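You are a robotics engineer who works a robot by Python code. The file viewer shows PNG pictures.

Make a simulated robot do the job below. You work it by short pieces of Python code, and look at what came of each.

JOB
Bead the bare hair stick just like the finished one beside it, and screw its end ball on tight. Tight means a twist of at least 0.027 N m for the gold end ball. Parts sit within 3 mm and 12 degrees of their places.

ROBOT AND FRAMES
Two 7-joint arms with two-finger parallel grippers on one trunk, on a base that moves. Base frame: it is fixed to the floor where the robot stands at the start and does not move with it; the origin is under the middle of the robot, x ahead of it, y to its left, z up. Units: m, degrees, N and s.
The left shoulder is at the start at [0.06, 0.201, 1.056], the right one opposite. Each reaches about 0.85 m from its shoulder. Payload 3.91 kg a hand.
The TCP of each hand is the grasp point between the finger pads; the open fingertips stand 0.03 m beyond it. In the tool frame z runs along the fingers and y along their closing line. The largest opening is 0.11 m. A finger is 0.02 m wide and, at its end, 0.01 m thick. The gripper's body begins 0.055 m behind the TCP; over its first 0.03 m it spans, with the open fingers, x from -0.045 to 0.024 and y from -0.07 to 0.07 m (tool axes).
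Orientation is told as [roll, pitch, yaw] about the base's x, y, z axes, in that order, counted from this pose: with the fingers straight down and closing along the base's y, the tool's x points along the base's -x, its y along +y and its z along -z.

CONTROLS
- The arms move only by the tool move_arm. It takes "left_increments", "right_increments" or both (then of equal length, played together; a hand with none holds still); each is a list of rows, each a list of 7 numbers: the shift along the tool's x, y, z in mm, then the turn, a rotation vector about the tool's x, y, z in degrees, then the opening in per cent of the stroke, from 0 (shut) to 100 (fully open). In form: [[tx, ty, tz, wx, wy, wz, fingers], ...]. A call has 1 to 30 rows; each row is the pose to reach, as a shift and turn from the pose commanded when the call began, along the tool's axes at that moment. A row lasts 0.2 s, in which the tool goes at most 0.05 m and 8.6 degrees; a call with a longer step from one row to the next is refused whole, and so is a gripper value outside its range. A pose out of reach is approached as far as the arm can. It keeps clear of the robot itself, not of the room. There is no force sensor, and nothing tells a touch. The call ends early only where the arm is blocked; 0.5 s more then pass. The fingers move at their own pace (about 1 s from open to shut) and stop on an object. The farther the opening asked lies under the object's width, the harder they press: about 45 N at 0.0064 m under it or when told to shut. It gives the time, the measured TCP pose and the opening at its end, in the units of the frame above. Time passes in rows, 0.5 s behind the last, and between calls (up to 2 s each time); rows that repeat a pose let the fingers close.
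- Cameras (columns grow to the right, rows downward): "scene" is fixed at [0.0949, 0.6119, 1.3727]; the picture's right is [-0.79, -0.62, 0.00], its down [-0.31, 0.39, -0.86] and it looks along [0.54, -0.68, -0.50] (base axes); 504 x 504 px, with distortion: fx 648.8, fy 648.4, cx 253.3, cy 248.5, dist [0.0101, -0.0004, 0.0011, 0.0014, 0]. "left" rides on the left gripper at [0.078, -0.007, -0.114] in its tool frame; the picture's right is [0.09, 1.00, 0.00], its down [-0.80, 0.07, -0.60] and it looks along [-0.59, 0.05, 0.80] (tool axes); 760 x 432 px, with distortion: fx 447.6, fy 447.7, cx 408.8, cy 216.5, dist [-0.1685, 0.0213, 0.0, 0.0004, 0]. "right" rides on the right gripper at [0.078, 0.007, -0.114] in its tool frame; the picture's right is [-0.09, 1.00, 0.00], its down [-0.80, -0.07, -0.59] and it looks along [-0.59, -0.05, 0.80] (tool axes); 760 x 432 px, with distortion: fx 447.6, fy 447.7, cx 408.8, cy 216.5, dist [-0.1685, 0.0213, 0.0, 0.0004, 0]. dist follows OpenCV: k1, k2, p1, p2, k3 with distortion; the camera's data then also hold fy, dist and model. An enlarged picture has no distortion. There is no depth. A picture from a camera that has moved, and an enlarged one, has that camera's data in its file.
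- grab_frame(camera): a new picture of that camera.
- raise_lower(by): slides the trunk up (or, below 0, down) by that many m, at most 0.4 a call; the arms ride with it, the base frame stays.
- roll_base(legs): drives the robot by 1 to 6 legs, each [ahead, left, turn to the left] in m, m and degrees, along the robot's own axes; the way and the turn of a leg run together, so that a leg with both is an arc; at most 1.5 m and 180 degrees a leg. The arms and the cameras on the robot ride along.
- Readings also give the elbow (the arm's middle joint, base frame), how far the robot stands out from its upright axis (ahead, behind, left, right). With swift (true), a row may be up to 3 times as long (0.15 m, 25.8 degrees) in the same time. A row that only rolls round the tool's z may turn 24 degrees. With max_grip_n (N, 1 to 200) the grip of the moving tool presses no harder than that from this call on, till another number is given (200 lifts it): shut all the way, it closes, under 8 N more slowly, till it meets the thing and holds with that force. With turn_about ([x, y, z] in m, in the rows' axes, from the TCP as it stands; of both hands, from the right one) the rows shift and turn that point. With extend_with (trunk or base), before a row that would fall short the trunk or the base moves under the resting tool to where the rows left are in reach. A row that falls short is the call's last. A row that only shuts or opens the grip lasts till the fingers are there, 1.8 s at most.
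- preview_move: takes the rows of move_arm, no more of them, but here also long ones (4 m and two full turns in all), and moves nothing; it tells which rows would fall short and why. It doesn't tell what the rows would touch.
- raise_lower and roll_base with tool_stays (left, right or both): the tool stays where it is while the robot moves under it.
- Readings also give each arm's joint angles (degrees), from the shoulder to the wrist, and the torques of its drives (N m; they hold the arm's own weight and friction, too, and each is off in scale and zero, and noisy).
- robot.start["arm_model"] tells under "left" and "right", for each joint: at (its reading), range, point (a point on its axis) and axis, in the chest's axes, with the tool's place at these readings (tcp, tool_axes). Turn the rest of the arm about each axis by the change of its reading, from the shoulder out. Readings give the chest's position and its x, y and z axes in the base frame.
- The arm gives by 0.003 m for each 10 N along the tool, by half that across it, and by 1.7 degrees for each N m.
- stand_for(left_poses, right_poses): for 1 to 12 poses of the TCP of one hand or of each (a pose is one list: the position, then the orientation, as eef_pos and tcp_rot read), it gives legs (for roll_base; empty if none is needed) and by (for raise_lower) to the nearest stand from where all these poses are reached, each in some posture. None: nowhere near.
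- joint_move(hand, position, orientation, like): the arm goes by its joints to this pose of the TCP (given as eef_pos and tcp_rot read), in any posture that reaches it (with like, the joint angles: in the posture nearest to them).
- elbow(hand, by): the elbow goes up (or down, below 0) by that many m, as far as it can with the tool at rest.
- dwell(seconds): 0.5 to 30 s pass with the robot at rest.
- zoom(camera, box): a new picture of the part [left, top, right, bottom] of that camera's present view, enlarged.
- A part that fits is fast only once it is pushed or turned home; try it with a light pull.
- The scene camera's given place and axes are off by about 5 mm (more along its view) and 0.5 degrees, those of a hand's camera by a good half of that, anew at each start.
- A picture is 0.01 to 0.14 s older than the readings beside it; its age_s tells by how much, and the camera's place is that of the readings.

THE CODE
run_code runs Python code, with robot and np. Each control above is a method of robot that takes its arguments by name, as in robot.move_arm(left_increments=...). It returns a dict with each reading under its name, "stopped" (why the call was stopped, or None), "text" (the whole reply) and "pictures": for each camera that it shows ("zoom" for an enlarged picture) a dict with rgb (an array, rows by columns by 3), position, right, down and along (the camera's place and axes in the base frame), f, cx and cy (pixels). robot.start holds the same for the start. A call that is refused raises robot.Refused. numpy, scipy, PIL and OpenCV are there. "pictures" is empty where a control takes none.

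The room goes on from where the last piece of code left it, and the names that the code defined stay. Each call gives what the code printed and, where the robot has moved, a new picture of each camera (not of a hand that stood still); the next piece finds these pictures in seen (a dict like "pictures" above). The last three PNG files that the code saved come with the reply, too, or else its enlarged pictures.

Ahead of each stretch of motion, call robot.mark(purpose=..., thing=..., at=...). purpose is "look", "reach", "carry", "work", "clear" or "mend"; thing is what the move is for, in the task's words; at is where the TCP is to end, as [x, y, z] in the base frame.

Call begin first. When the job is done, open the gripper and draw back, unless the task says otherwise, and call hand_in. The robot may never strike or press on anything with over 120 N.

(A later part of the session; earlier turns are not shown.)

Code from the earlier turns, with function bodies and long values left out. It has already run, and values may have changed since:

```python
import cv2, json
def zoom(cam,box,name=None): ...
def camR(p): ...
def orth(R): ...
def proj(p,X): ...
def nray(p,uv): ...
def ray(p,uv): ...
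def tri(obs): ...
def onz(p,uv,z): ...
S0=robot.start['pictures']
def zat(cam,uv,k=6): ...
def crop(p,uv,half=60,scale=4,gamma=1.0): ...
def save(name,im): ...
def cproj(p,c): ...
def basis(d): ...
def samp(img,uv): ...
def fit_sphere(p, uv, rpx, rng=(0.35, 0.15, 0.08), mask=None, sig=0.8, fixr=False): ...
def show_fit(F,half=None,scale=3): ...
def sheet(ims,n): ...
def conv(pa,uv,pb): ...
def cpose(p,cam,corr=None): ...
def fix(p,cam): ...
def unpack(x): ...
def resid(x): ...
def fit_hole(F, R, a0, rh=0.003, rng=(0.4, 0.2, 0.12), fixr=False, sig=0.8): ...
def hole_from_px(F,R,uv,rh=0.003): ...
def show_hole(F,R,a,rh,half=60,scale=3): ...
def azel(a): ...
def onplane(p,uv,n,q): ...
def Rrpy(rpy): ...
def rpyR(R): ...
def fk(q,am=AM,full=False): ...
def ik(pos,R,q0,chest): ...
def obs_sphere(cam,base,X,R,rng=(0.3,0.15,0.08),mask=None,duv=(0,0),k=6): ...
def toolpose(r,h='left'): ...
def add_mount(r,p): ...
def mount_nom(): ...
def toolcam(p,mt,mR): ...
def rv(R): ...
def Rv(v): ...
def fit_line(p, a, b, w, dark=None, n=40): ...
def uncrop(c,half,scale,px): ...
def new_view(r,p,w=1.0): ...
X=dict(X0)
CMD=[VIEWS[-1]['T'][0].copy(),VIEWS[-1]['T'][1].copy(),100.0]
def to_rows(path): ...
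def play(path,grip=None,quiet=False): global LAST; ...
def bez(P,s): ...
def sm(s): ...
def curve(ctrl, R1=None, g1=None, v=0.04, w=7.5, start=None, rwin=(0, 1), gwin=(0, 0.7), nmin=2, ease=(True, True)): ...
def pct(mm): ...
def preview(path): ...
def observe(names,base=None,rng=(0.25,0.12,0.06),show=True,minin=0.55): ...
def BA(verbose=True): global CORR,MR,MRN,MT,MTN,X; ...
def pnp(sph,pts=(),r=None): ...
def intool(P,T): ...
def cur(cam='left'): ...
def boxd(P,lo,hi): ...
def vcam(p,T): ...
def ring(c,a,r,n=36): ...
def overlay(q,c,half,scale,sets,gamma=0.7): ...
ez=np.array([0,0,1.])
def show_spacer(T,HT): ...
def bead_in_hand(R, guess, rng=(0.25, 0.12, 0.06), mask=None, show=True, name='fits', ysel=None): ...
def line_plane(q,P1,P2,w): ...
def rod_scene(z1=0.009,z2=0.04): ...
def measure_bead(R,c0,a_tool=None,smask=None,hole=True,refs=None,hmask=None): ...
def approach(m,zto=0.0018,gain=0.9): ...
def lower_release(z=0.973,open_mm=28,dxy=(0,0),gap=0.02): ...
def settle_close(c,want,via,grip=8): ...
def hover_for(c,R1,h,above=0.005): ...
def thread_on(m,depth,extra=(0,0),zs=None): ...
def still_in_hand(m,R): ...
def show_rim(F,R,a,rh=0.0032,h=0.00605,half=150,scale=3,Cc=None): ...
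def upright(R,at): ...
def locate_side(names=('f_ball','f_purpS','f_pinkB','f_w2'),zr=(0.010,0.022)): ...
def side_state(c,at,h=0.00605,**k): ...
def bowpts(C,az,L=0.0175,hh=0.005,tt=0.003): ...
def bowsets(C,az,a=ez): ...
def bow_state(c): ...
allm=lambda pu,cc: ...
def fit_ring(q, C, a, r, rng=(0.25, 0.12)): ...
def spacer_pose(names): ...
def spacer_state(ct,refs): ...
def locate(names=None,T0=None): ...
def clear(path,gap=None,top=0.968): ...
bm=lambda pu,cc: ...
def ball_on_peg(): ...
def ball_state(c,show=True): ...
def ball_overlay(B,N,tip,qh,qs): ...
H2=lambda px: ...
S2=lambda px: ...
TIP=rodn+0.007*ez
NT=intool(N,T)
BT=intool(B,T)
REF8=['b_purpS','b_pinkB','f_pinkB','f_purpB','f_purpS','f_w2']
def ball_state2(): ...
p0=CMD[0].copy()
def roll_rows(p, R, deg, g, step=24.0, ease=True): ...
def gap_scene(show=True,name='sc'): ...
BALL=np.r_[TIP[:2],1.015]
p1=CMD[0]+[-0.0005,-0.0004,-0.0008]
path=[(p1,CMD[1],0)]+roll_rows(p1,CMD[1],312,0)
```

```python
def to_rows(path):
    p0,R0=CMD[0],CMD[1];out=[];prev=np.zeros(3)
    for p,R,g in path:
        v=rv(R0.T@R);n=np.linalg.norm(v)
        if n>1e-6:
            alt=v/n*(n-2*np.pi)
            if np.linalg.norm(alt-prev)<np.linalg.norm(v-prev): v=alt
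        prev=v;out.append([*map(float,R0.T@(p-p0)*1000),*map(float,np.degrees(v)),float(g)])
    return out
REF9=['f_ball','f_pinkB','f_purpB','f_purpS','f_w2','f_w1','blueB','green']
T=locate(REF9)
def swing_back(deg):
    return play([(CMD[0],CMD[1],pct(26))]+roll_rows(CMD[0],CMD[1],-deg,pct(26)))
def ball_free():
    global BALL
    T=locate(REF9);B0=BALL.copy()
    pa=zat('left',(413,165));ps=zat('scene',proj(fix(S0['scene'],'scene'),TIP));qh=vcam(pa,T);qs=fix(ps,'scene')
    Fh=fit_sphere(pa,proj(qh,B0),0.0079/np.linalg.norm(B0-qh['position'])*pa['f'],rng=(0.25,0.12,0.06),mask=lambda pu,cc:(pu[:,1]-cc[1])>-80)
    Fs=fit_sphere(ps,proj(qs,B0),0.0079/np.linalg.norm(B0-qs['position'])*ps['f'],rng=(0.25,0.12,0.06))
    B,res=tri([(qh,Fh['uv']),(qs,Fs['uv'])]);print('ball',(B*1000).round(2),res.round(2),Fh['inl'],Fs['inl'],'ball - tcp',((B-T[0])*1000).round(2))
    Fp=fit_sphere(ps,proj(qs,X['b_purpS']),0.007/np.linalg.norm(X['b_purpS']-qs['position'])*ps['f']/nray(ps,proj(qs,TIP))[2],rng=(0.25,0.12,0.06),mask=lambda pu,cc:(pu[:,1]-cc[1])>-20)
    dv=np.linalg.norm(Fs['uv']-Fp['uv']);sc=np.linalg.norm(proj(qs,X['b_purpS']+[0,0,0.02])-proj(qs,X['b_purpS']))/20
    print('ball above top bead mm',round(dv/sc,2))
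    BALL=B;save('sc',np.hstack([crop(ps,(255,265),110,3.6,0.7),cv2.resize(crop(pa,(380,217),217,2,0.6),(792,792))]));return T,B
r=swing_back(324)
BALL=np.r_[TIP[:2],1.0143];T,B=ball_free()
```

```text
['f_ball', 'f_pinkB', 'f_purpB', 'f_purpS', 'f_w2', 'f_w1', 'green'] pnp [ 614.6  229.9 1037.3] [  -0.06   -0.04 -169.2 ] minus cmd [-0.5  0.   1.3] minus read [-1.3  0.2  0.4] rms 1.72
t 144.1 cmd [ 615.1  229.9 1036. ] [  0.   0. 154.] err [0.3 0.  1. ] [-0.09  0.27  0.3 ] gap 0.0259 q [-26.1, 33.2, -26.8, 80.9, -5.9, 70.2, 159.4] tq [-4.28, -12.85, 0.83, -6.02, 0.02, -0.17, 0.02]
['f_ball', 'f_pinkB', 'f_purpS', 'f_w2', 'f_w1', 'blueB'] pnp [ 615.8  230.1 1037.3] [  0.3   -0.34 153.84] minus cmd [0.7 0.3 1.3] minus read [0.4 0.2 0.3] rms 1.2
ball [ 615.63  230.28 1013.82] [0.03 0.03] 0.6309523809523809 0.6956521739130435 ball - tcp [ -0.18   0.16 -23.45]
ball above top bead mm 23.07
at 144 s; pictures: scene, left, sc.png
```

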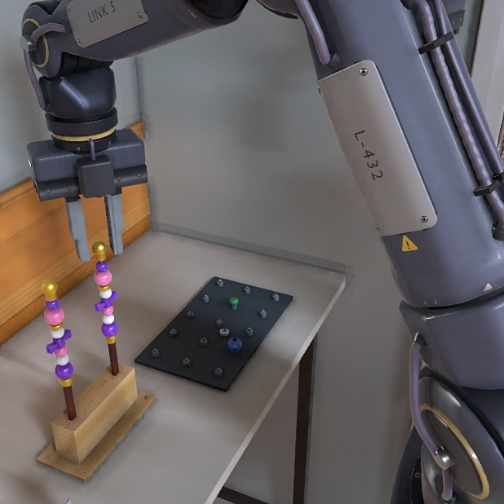

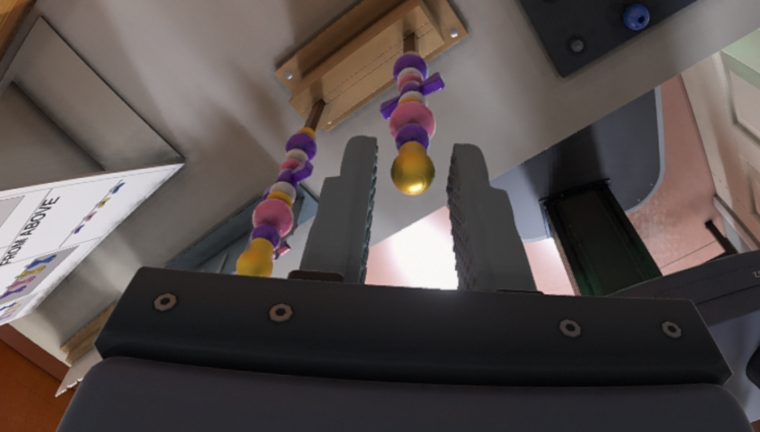

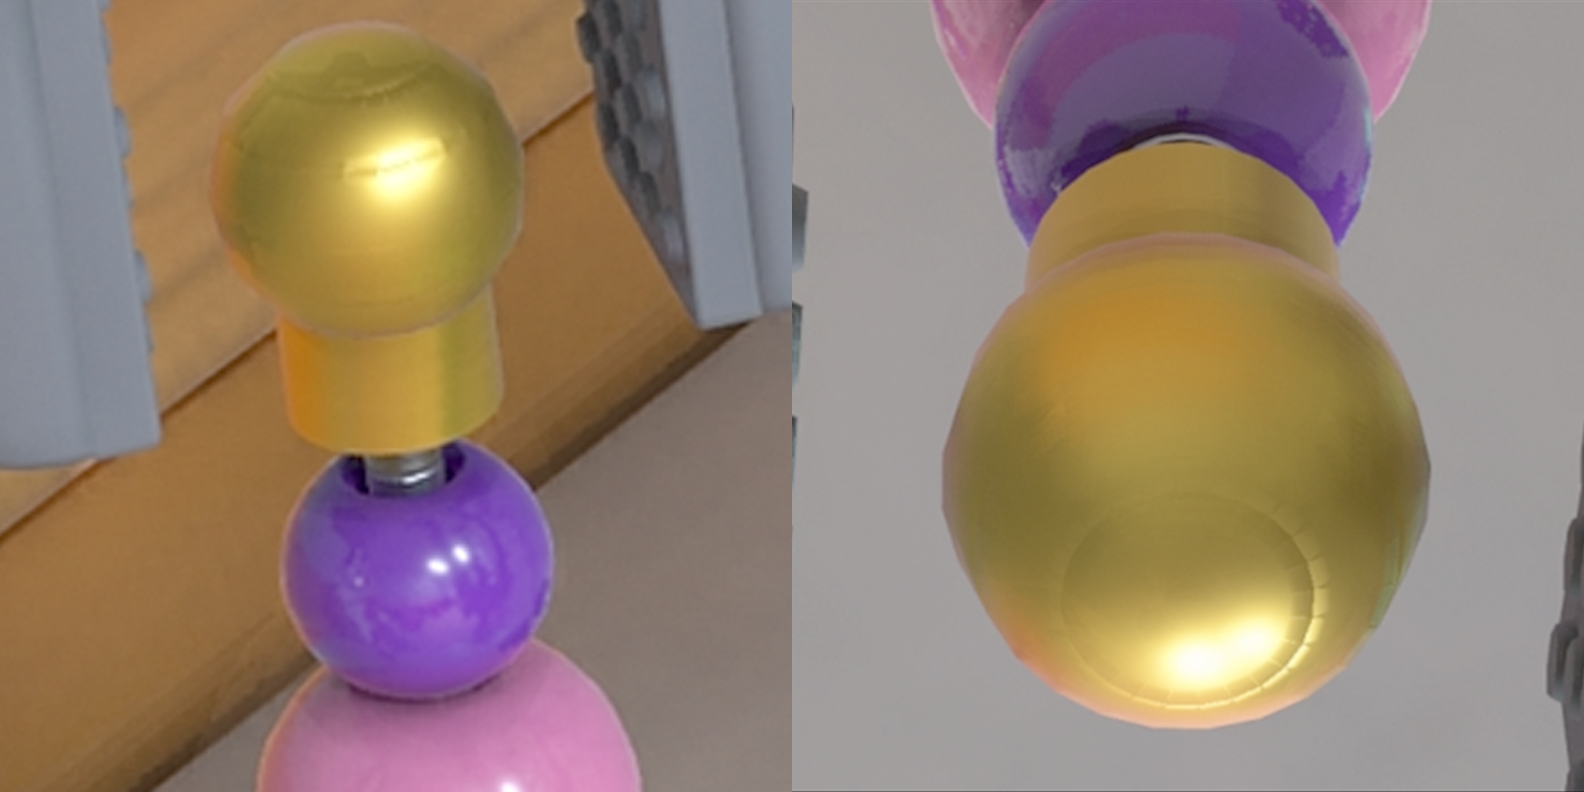

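```python
def stroke(deg=330,grip=5,dz=0.0005,dxy=(0,0)):
    p1=CMD[0]+[dxy[0],dxy[1],-dz]
    pre=[(p1,CMD[1],CMD[2])] if dz or any(dxy) else []
    r=play(pre+[(p1,CMD[1],0)]+roll_rows(p1,CMD[1],deg,0),grip=grip)
    return r
for k in range(2):
    r=stroke(330,5,0.0005);assert r['left_finger_gap']>0.013
    r=swing_back(330)
    BALL=BALL-[0,0,0.0005];T,B=ball_free()
    if np.linalg.norm((B-T[0])[:2])>0.0012: print('off centre');break
```

```text
t 149.3 cmd [ 615.1  229.9 1035.5] [  -0.    0. -176.] err [-1.1 -1.5  0.4] [-0.11  0.09 -0.4 ] gap 0.0153 q [16.1, 35.9, 39.2, 81.1, -41.4, 80.5, -146.5] tq [-4.41, -14.34, 4.04, -4.47, 0.14, -0.06, 0.09]
t 153.3 cmd [ 615.1  229.9 1035.5] [  0.   0. 154.] err [-1.1 -0.4  2.2] [-0.05  0.13  0.5 ] gap 0.0262 q [-25.0, 32.8, -24.9, 81.1, -7.2, 70.1, 160.5] tq [-4.24, -13.1, 1.07, -5.57, 0.07, -0.18, 0.05]
['f_ball', 'f_pinkB', 'f_purpB', 'f_purpS', 'f_w2', 'f_w1', 'blueB'] pnp [ 615.4  230.4 1037.1] [  0.13  -0.25 153.78] minus cmd [0.4 0.6 1.6] minus read [ 1.4  0.9 -0.6] rms 1.79
ball [ 615.45  230.28 1013.21] [0.01 0.01] 0.5952380952380952 0.7314814814814815 ball - tcp [  0.01  -0.17 -23.89]
ball above top bead mm 22.38
t 159.1 cmd [ 615.1  229.9 1035. ] [  -0.    0. -176.] err [-2.   0.7  1.8] [-0.29 -0.12 -0.1 ] gap 0.015 q [16.7, 35.8, 39.7, 81.4, -41.4, 80.2, -146.5] tq [-4.44, -15.68, 4.14, -4.6, 0.18, -0.23, 0.18]
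t 163.4 cmd [ 615.1  229.9 1035. ] [  0.   0. 154.] err [-0.5 -0.5  0.7] [-0.04 -0.09  0.1 ] gap 0.0259 q [-25.3, 32.8, -25.3, 81.3, -7.0, 69.8, 160.0] tq [-3.78, -12.13, 1.12, -6.61, 0.11, -0.08, 0.06]
['f_ball', 'f_pinkB', 'f_purpS', 'f_w2', 'f_w1', 'blueB'] pnp [ 614.8  229.5 1036.5] [  0.09  -0.06 153.93] minus cmd [-0.2 -0.3  1.5] minus read [0.2 0.1 0.8] rms 0.98
ball [ 615.91  229.96 1012.52] [0.08 0.08] 0.6 0.7478260869565218 ball - tcp [  1.06   0.43 -23.99]
ball above top bead mm 21.72
at 163 s; pictures: scene, sc.png
```

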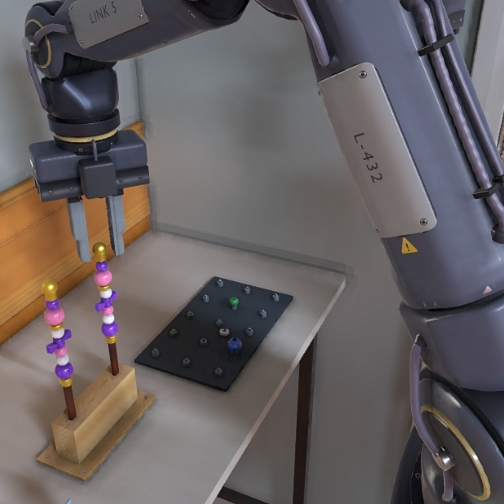

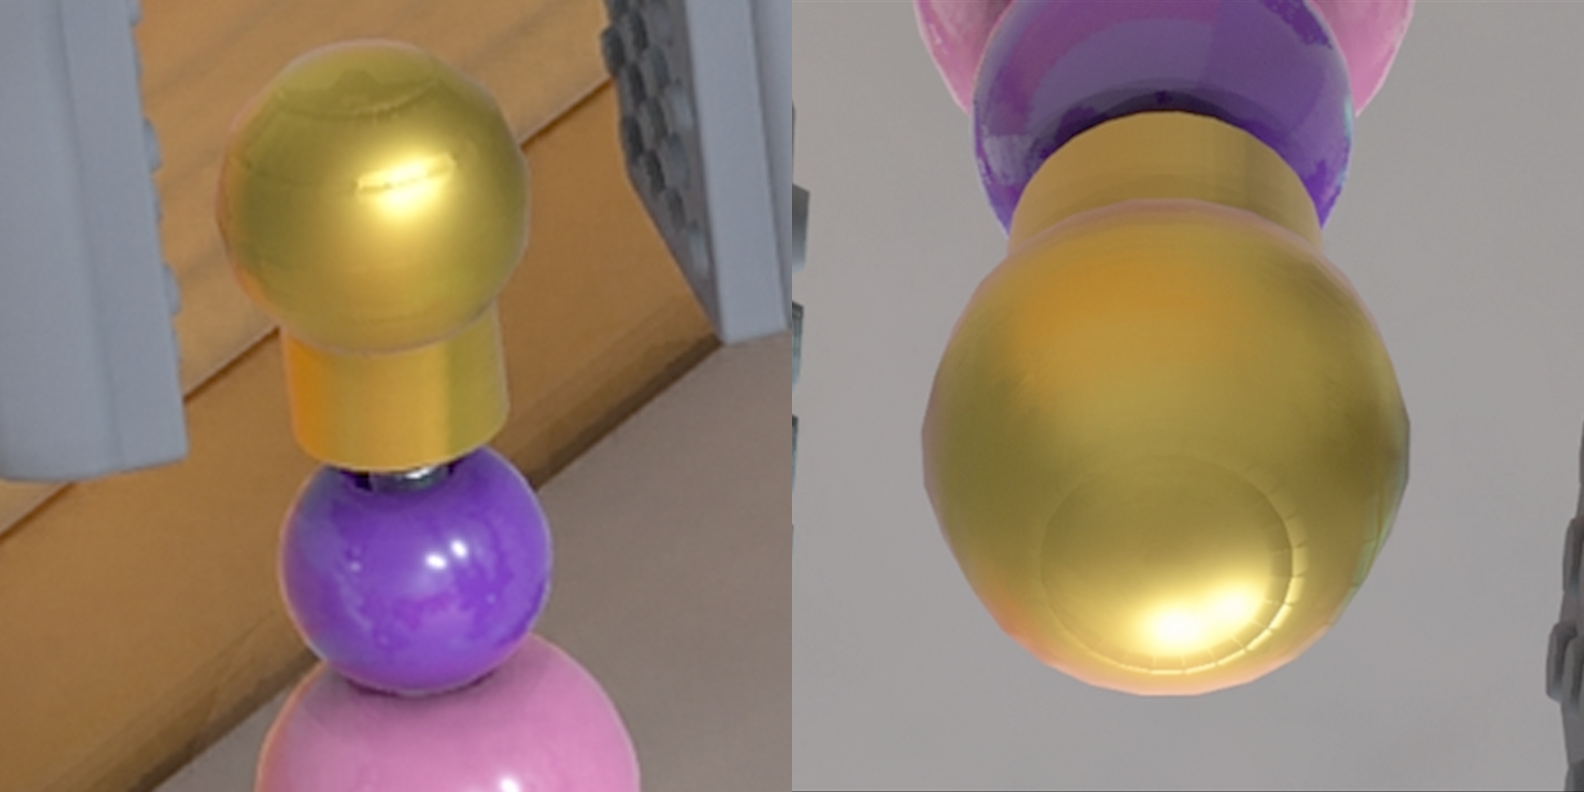

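```python
def bow_check(name='bow'):
    ps=zat('scene',proj(fix(S0['scene'],'scene'),[0.6159,0.2297,0.90]),3.2);save(name,ps['rgb']);return ps
e=(B-T[0])[:2]
r=stroke(330,5,0.0005,0.55*e)
r=swing_back(330)
BALL=BALL-[0,0,0.0005];T,B=ball_free();ps=bow_check()
```

```text
t 168.8 cmd [ 615.7  230.1 1034.5] [  -0.    0. -176.] err [-0.3  0.7  0.7] [-0.12  0.29 -0.2 ] gap 0.0149 q [16.4, 36.1, 39.4, 80.9, -41.5, 80.5, -146.6] tq [-4.17, -15.85, 4.51, -4.33, 0.16, -0.12, 0.04]
t 173.0 cmd [ 615.7  230.1 1034.5] [  0.   0. 154.] err [ 0.  -0.3 -0.4] [ 0.09 -0.04  0.3 ] gap 0.0261 q [-25.3, 33.0, -25.3, 81.3, -7.1, 69.5, 160.3] tq [-4.53, -13.13, 0.88, -5.7, 0.01, -0.18, 0.06]
['f_ball', 'f_pinkB', 'f_purpS', 'f_w2', 'f_w1', 'blueB'] pnp [ 616.3  229.9 1035.1] [  0.02  -0.13 153.82] minus cmd [ 0.6 -0.2  0.6] minus read [0.6 0.1 1. ] rms 1.33
ball [ 615.88  229.68 1011.89] [0.03 0.03] 0.6470588235294118 0.6608695652173913 ball - tcp [ -0.39  -0.26 -23.17]
ball above top bead mm 21.1
at 173 s; pictures: scene, sc.png, bow.png
```

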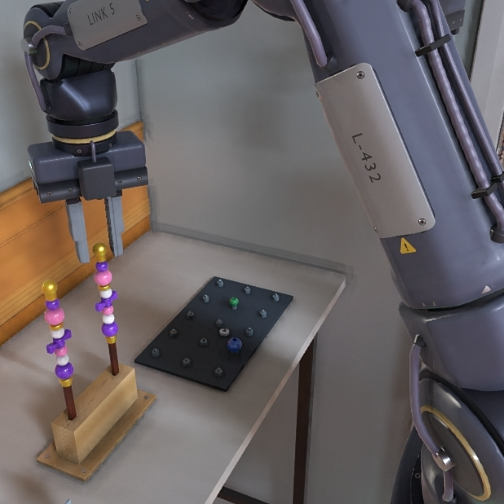

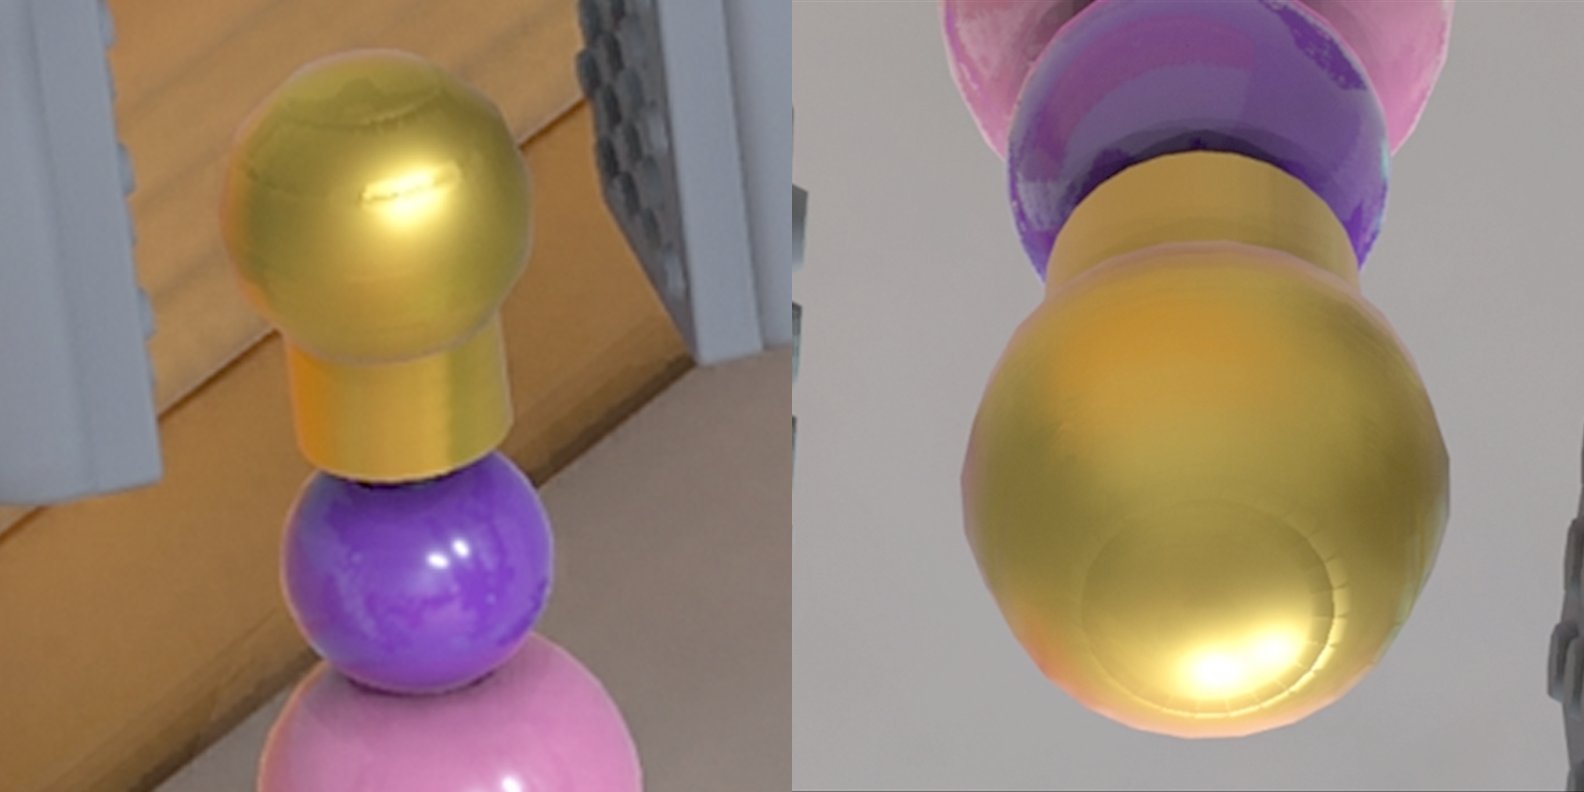

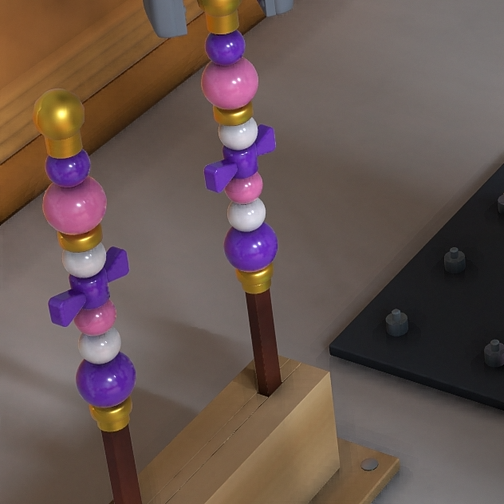

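```python
def handle_pic():
    return zat('scene',proj(fix(S0['scene'],'scene'),[0.6159,0.2297,0.85]))['rgb']
h0=handle_pic()
r=stroke(330,5,0.0003)
h1=handle_pic();B_,ps=gap_scene(name='held')
save('handle',np.hstack([h0[100:400,130:380],h1[100:400,130:380]]).repeat(3,0).repeat(3,1))
r=swing_back(330)
BALL=BALL-[0,0,0.0004];T,B=ball_free()
```

```text
t 178.6 cmd [ 615.7  230.1 1034.2] [  -0.    0. -176.] err [-0.2  0.2 -0. ] [ 0.09  0.21 -0.1 ] gap 0.0151 q [16.4, 36.2, 39.6, 81.1, -41.7, 80.6, -146.3] tq [-4.31, -14.86, 4.72, -5.02, 0.15, 0.02, 0.0]
purpS [615.68 230.63 990.97] 0.85 ball [ 615.52  230.4  1011.64] 0.54 dz 20.67
t 182.8 cmd [ 615.7  230.1 1034.2] [  0.   0. 154.] err [ 0.1 -0.1 -0.3] [-0.31  0.04  0.3 ] gap 0.0261 q [-25.0, 33.1, -25.3, 81.1, -6.7, 69.7, 160.0] tq [-4.49, -12.35, 0.8, -5.93, 0.05, -0.18, 0.07]
['f_ball', 'f_pinkB', 'f_purpS', 'f_w2', 'f_w1', 'blueB'] pnp [ 615.7  230.8 1035.3] [  0.35  -0.03 153.58] minus cmd [0.1 0.7 1.1] minus read [-0.1  0.8  1.4] rms 1.75
ball [ 615.56  230.35 1011.71] [0.1 0.1] 0.5882352941176471 0.7719298245614035 ball - tcp [ -0.17  -0.43 -23.64]
ball above top bead mm 20.8
at 183 s; pictures: scene, held.png, handle.png, sc.png
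```

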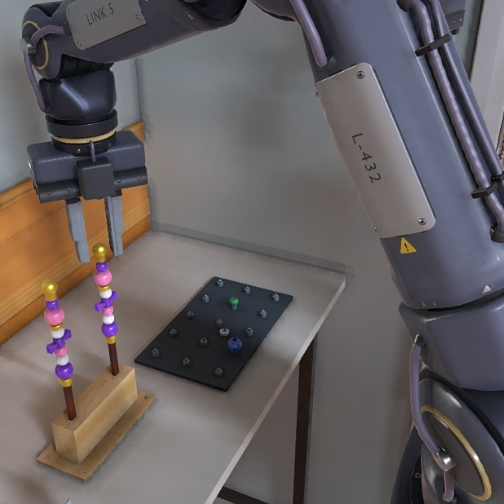

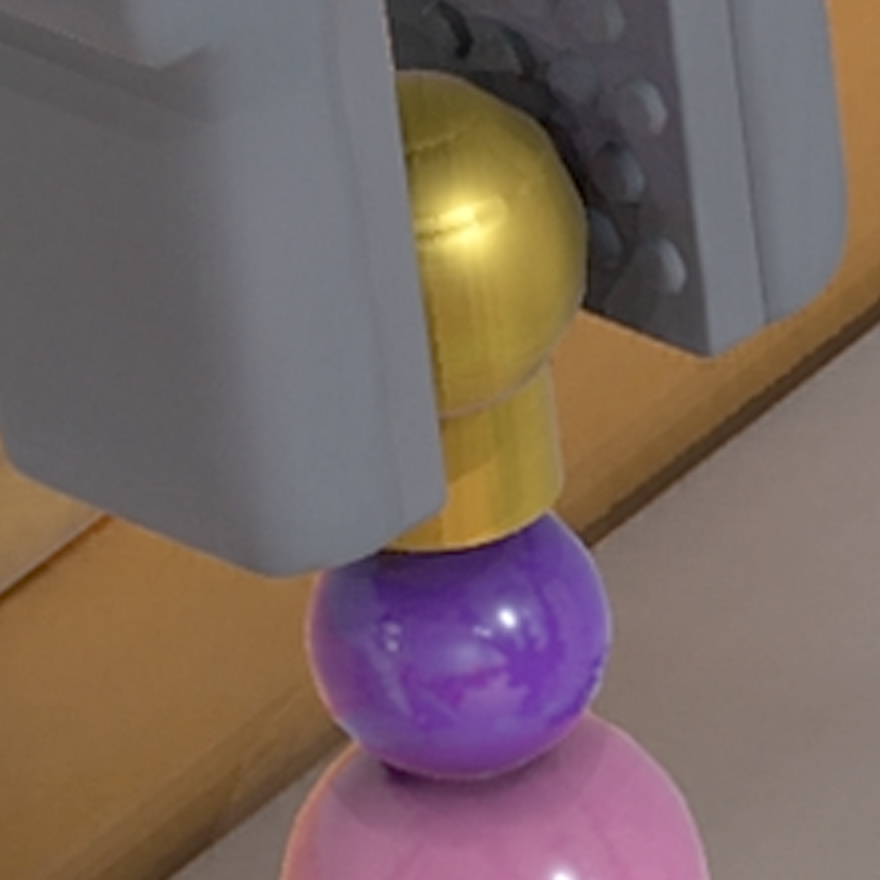

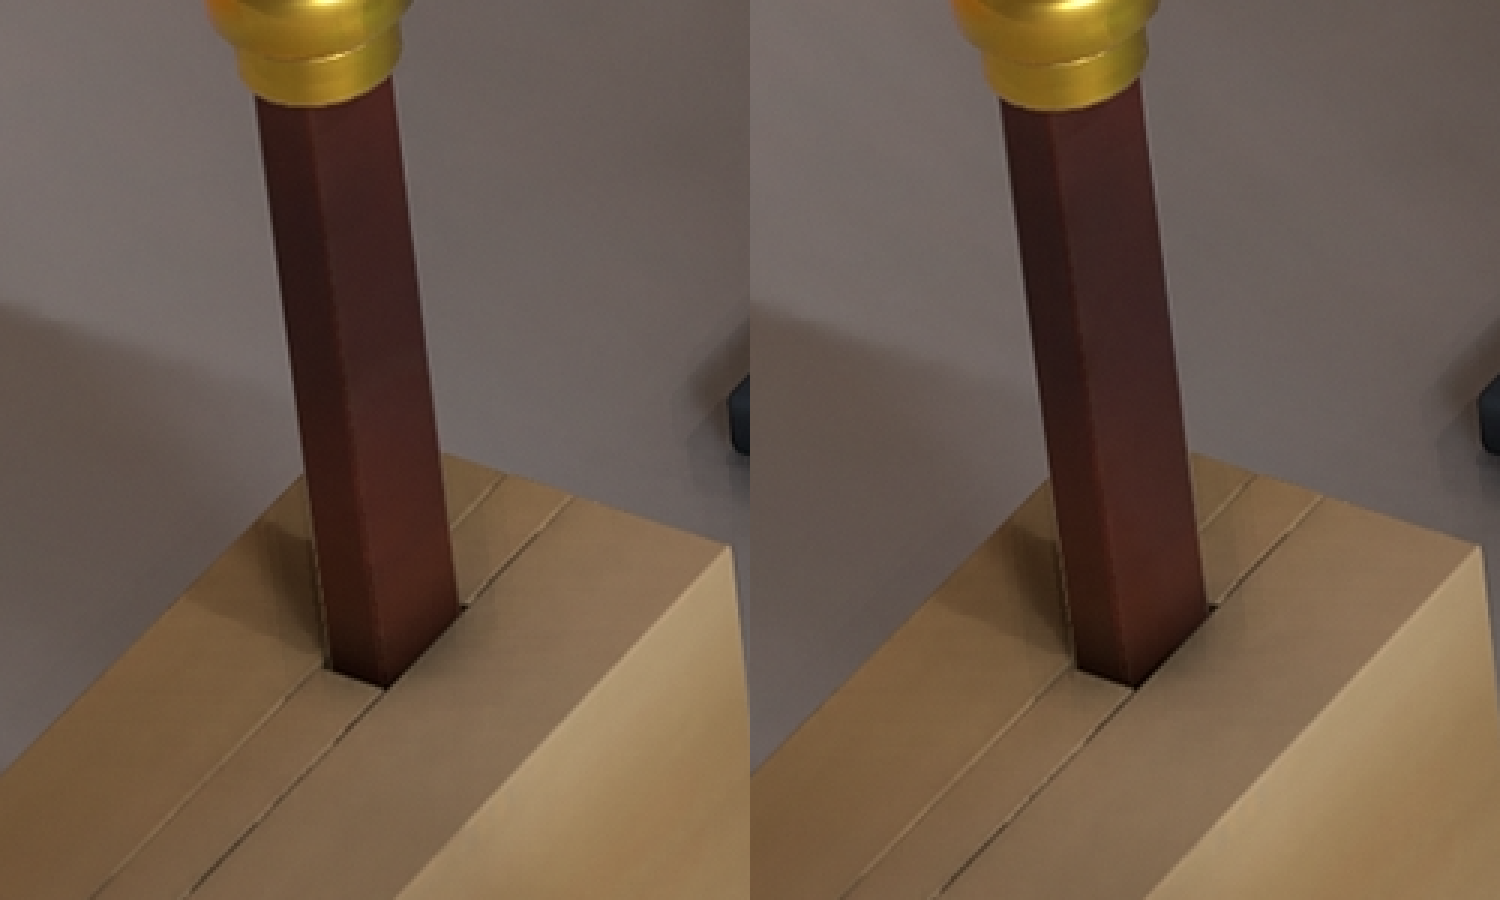

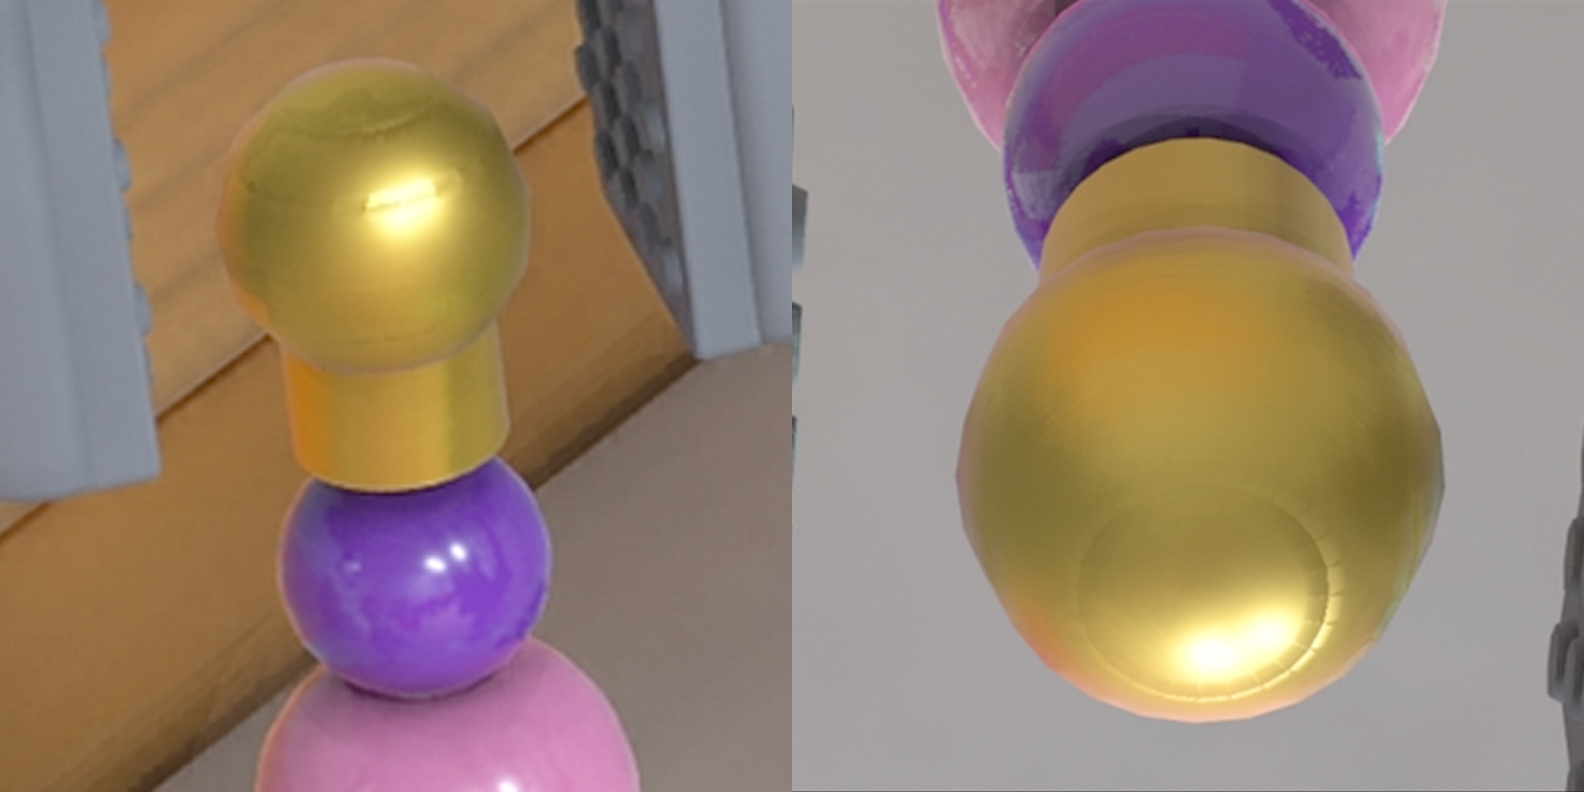

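```python
def ballpic():
    return zat('left',(413,170))['rgb']
h0=handle_pic()
r=play([(CMD[0],CMD[1],0)],grip=8);b0=ballpic();tq=[r['left_joint torques'][6]]
r=play(roll_rows(CMD[0],CMD[1],68,0,step=12.5));b1=ballpic();h1=handle_pic();tq.append(r['left_joint torques'][6])
print(tq)
save('handle',np.hstack([h0[100:400,130:380],h1[100:400,130:380]]).repeat(3,0).repeat(3,1))
save('inhand',np.hstack([b0[:,200:560],b1[:,200:560]]).repeat(2,0).repeat(2,1))
ps=bow_check()
```

```text
t 184.2 cmd [ 615.7  230.1 1034.2] [  0.   0. 154.] err [-0.1  0.4  2. ] [ 0.05 -0.13 -0.1 ] gap 0.0151 q [-25.2, 33.0, -25.4, 81.2, -7.0, 69.6, 159.8] tq [-3.91, -12.99, 0.82, -6.41, 0.06, -0.14, 0.03]
t 185.8 cmd [ 615.7  230.1 1034.2] [ 0.  0. 86.] err [0.2 0.2 2.2] [-0.31 -0.08 -0.1 ] gap 0.0151 q [-16.2, 31.3, -11.6, 81.3, -14.7, 70.5, 97.3] tq [-4.22, -13.46, 2.05, -6.09, 0.13, -0.08, 0.03]
[0.03, 0.03]
at 186 s; pictures: scene, left, handle.png, inhand.png, bow.png
```

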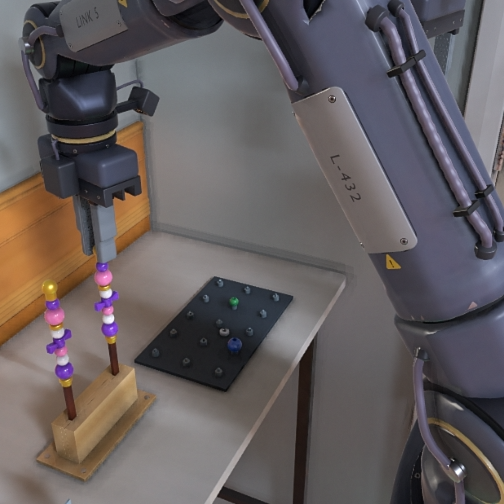

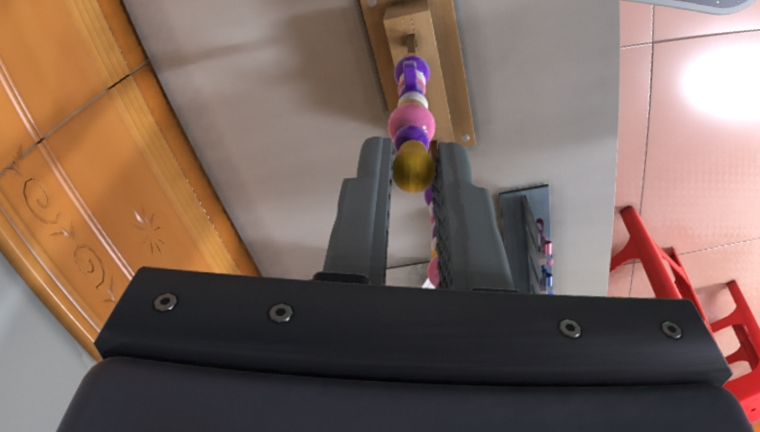

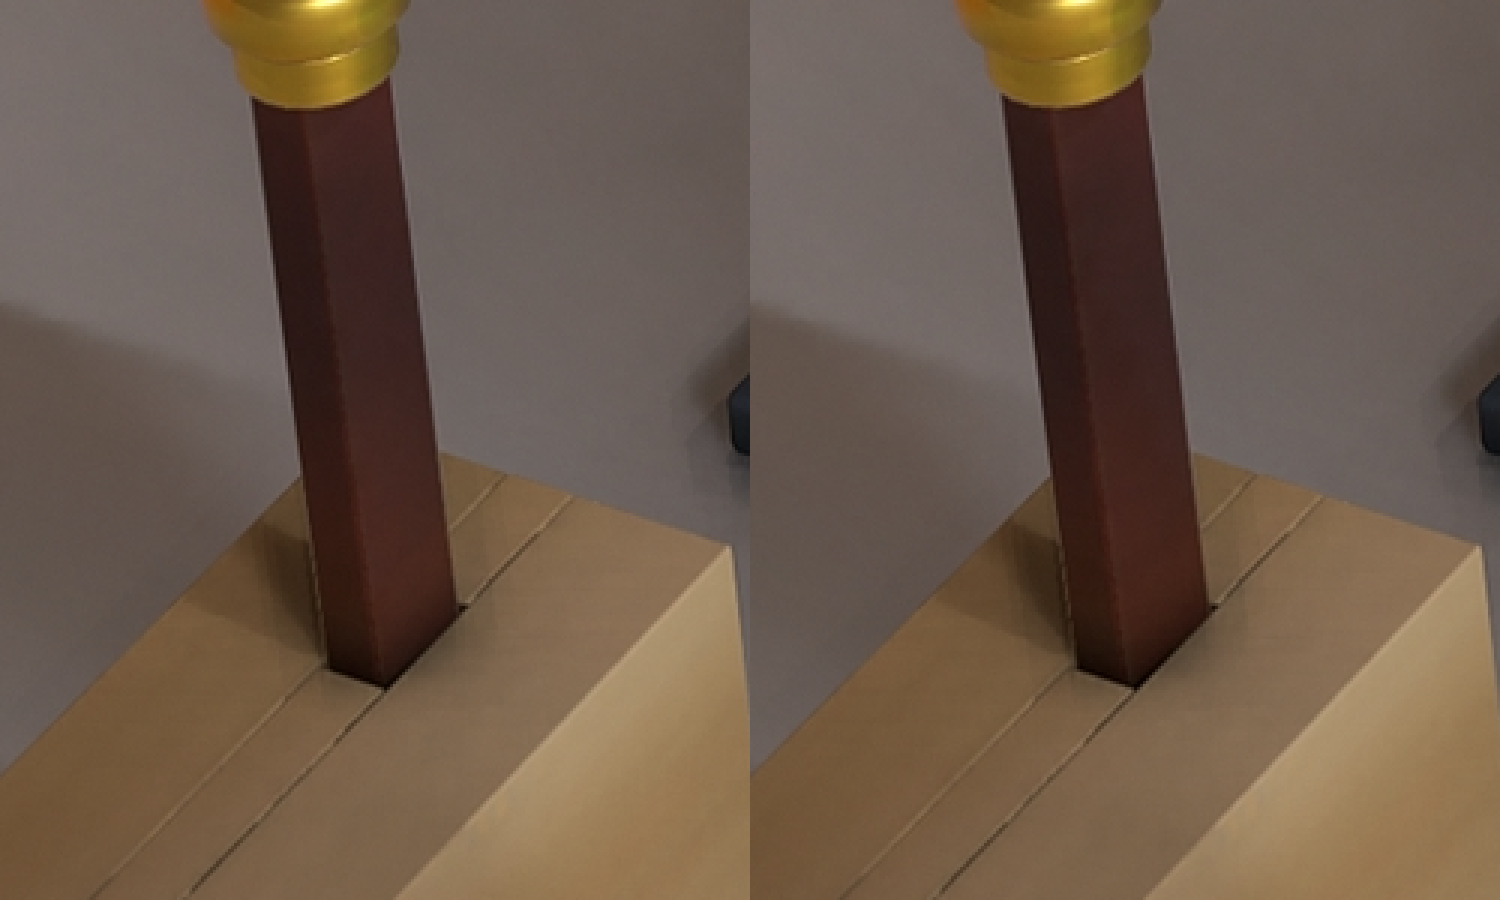

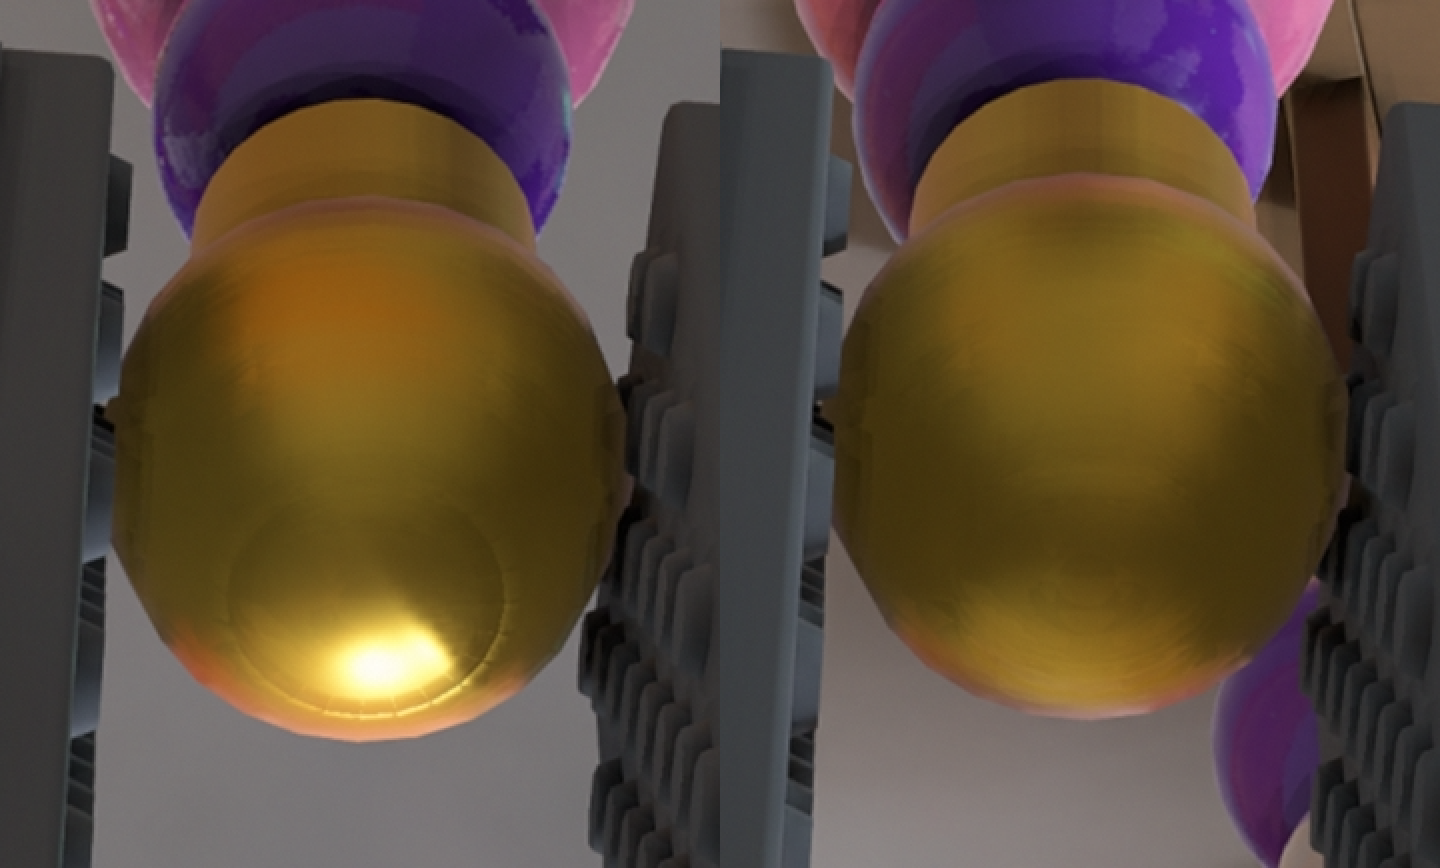

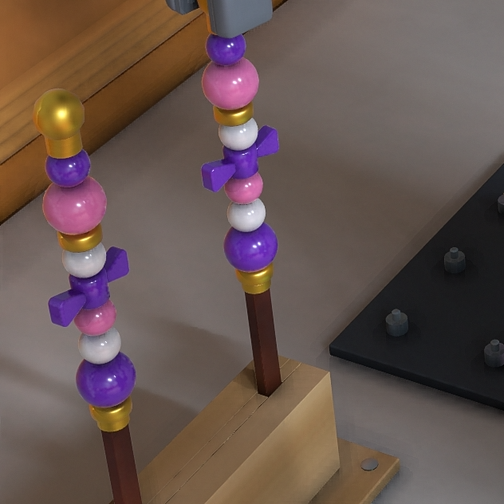

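```python
robot.mark(purpose='clear',thing='gold end ball',at=[0.6157,0.2301,1.09])
r=play([(CMD[0],CMD[1],pct(44))])
qs0=fix(S0['scene'],'scene')
def bow_az(C,q):
    # match the wing silhouettes in the scene zoom
    rgb=q['rgb'].astype(float);m=((rgb[...,2]>rgb[...,1]*1.45)&(rgb[...,2]>rgb[...,0]*1.08)).astype(np.uint8)
    def model(x):
        az=np.radians(x[0]);Cc=C+x[1]*1e-3*q['right']+x[2]*1e-3*ez;u=np.array([np.cos(az),np.sin(az),0]);w=np.cross(ez,u);im=np.zeros((504*2,504*2),np.uint8)
        for s in (1,-1):
            P=[Cc+s*L*u+k*h*ez+t*tt*w for L,h,tt in ((0.005,0.0019,0.0028),(0.0157,0.0052,0.0028),(0.0168,0.0042,0.0022)) for k in (1,-1) for t in (1,-1)]
            cv2.fillConvexPoly(im,cv2.convexHull(np.round(proj(q,np.array(P))*2*16).astype(np.int32)),255,cv2.LINE_AA,4)
        return cv2.resize(im,(504,504),interpolation=cv2.INTER_AREA)/255.
    c0=proj(q,C);ax=proj(q,C+0.01*ez)-c0;ax/=np.linalg.norm(ax);yy,xx=np.mgrid[:504,:504];lat=(xx-c0[0])*-ax[1]+(yy-c0[1])*ax[0];al=(xx-c0[0])*ax[0]+(yy-c0[1])*ax[1]
    reg=(abs(lat)>40)&(abs(lat)<100)&(abs(al)<85)
    from scipy.optimize import minimize
    best=min((minimize(lambda x:((model(x)-m)[reg]**2).sum(),[a0,0,0],method='Nelder-Mead',options=dict(initial_simplex=[[a0,0,0],[a0+3,0,0],[a0,0.4,0],[a0,0,0.4]],xatol=0.02,fatol=0.5)) for a0 in (95,105)),key=lambda r:r.fun)
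    im=q['rgb'].copy();e=cv2.Canny((model(best.x)*255).astype(np.uint8),100,200)>0;im[e]=(0,255,0)
    return best.x,best.fun,crop(dict(rgb=im),c0,110,3)
ims=[]
for C in (np.array([0.5954,0.3116,0.9434]),np.array([0.6157,0.2300,0.9425])):
    q=fix(zat('scene',proj(qs0,C)),'scene');x,f_,im=bow_az(C,q);print(x,f_);ims.append(im)
save('bows',np.hstack(ims))
pa=zat('left',(412,85),5);save('fing',pa['rgb'])
```

```text
t 186.7 cmd [ 615.7  230.1 1034.2] [ 0.  0. 86.] err [-0.3  0.8  1.7] [-0.21 -0.09 -0.2 ] gap 0.0438 q [-16.2, 31.3, -11.5, 81.2, -14.6, 70.6, 97.2] tq [-4.31, -12.86, 1.81, -6.38, 0.14, -0.08, 0.08]
[103.2201   0.0352   0.019 ] 246.18292964244523
[97.0963  0.2819  0.4336] 131.17225682429836
at 187 s; pictures: scene, left, bows.png, fing.png
```

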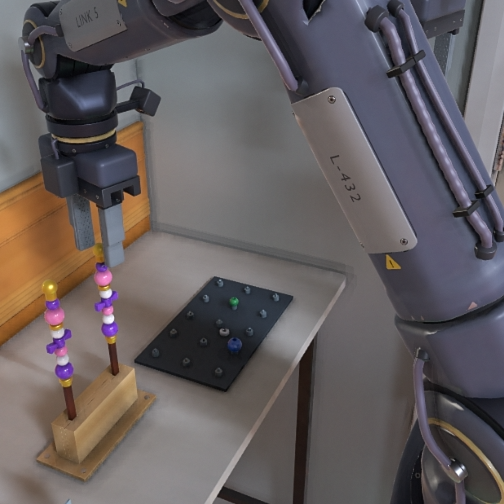

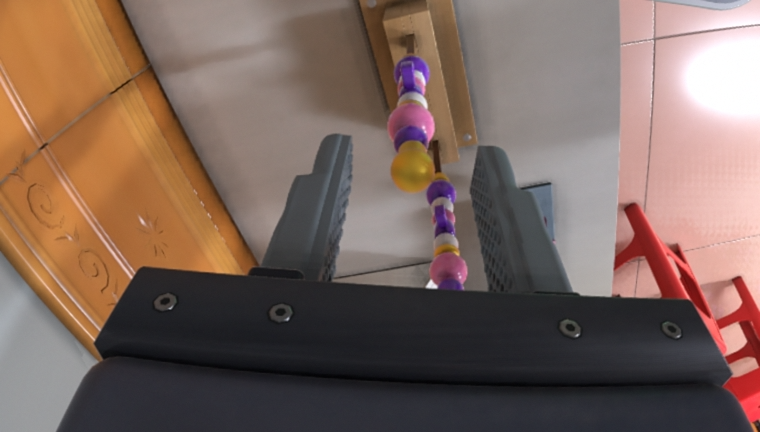

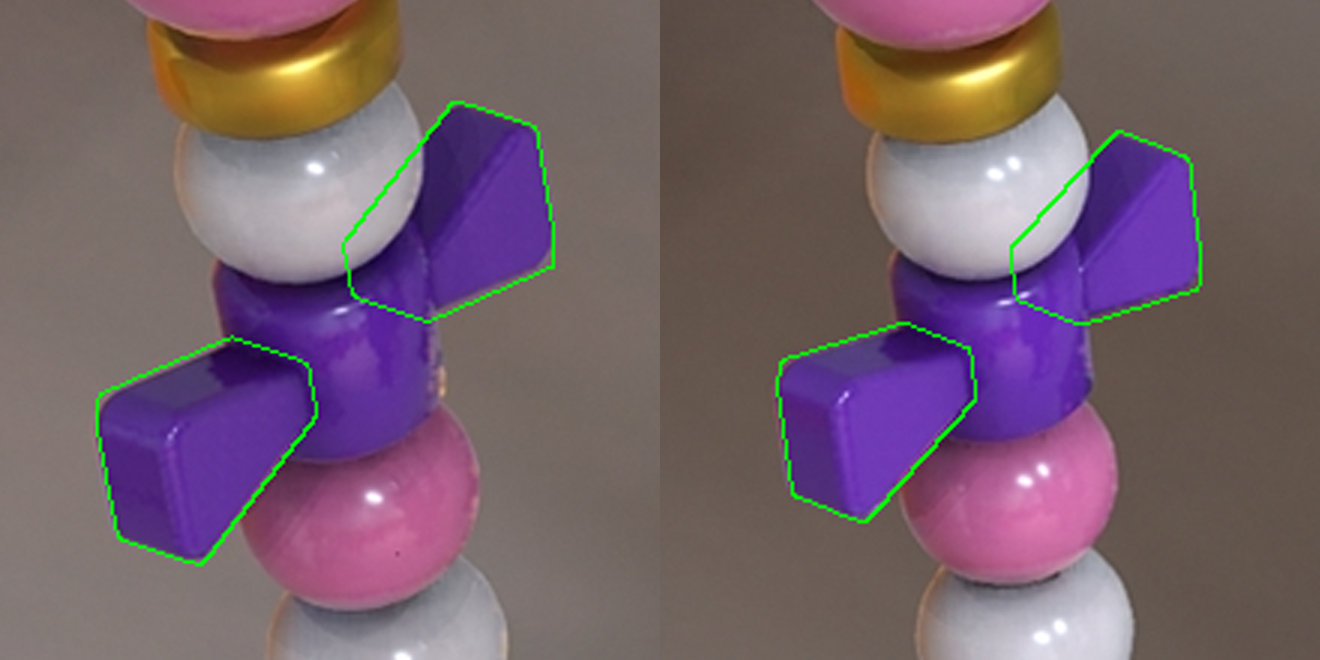

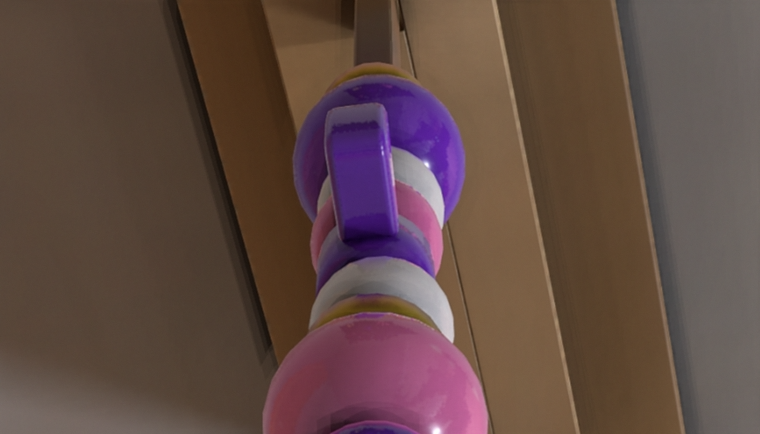

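```python
p0=CMD[0];E=np.array([0.54,0.20,1.13])
path=curve([p0+[0,0,0.08],E],g1=100,v=0.03,gwin=(0.2,0.9));clear(path,top=1.004)
robot.mark(purpose='clear',thing='beaded hair stick',at=E.tolist())
r=play(path);print(r['text'])
def zs_on(xy,items):
    out={}
    for n,R_,z in items:
        P=np.r_[xy,z];p=zat('scene',proj(qs0,P));q=fix(p,'scene');rp=R_/np.linalg.norm(P-q['position'])*p['f']/nray(p,proj(q,P))[2]
        F=fit_sphere(p,proj(q,P),rp,rng=(0.2,0.1,0.06),mask=(None if n=='ball' else (lambda pu,cc:(pu[:,1]-cc[1])>-0.4*rp)))
        d=ray(q,F['uv']);o=q['position'];t=((xy-o[:2])@d[:2])/(d[:2]@d[:2]);Q=o+t*d
        out[n]=(round(Q[2]*1000,1),round(np.linalg.norm(Q[:2]-xy)*1000,1),round(np.sin(F['al'])*t*2000,1))
    return out
items=[('purpB',.01,.9036),('w1',.007,.919),('pink',.007,.931),('w2',.007,.955),('pinkB',.01,.9765),('purpS',.007,.9915),('ball',.008,1.0116)]
A=zs_on(X['f_ball'][:2],items);Bq=zs_on(np.array([0.6158,0.2299]),items)
for n in A: print(n,'finished',A[n],'mine',Bq[n])
p=zoom('scene',[0,230,200,430],'final')
p=zoom('scene',[130,260,300,400],'mat_final')
```

```text
{('finished', 'finger'): 58, ('finished', 'body'): 75, ('finished', 'cam'): 151, ('rod', 'finger'): 13, ('rod', 'body'): 81, ('rod', 'cam'): 117}
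t 188.5 cmd [ 540.  200. 1130.] [ 0.  0. 86.] err [-0.5 -1.2  0.1] [ 0.21  0.09 -0.1 ] gap 0.1101 q [-26.7, 17.8, -10.1, 85.8, -16.4, 83.0, 105.7] tq [-2.91, -9.21, 1.82, -6.47, 0.16, -0.06, 0.04]
clock: 188.5
left_eef_pos: [0.5395, 0.1988, 1.1301]
left_tcp_rot: [0.1, -0.2, 85.9]
left_finger_gap: 0.1101
left_joint angles: [-26.7, 17.8, -10.1, 85.8, -16.4, 83.0, 105.7]
left_joint torques: [-2.91, -9.21, 1.82, -6.47, 0.16, -0.06, 0.04]
left_elbow: [0.2483, 0.3061, 1.3749]
right_eef_pos: [0.4279, -0.1297, 1.1612]
right_tcp_rot: [0.1, 0.1, 0.0]
right_finger_gap: 0.1099
right_joint angles: [-69.9, -0.2, -42.1, 101.0, -17.8, 88.9, 29.7]
right_joint torques: [-2.33, -0.06, 2.33, -5.73, -0.05, 0.04, 0.09]
right_elbow: [0.1552, -0.282, 1.3736]
left joints allow a turn about the tool's z of: [290.0, -70.0]
trunk travel left (down, up): [-0.5, 0.09]
robot x, y, heading: [0.0943, 0.039, 0.1]
stands out: [0.516, 0.287, 0.336, 0.393]
chest position: [0.0966, 0.0346, 1.0566]
chest axes: [[1.0, -0.0001, -0.0013], [0.0001, 1.0, 0.0001], [0.0013, -0.0001, 1.0]]
purpB finished (np.float64(903.7), np.float64(0.1), np.float64(19.6)) mine (np.float64(903.1), np.float64(0.3), np.float64(19.5))
w1 finished (np.float64(919.3), np.float64(0.1), np.float64(14.0)) mine (np.float64(918.5), np.float64(0.4), np.float64(14.0))
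pink finished (np.float64(931.3), np.float64(0.1), np.float64(13.8)) mine (np.float64(930.7), np.float64(0.0), np.float64(13.8))
w2 finished (np.float64(955.7), np.float64(0.1), np.float64(14.1)) mine (np.float64(954.8), np.float64(0.4), np.float64(14.0))
pinkB finished (np.float64(976.9), np.float64(0.1), np.float64(20.1)) mine (np.float64(975.9), np.float64(0.1), np.float64(20.0))
purpS finished (np.float64(992.1), np.float64(0.1), np.float64(14.1)) mine (np.float64(990.9), np.float64(0.2), np.float64(14.0))
ball finished (np.float64(1011.7), np.float64(0.1), np.float64(16.1)) mine (np.float64(1011.5), np.float64(0.0), np.float64(15.9))
at 188 s; pictures: scene, left, final.png, mat_final.png
```

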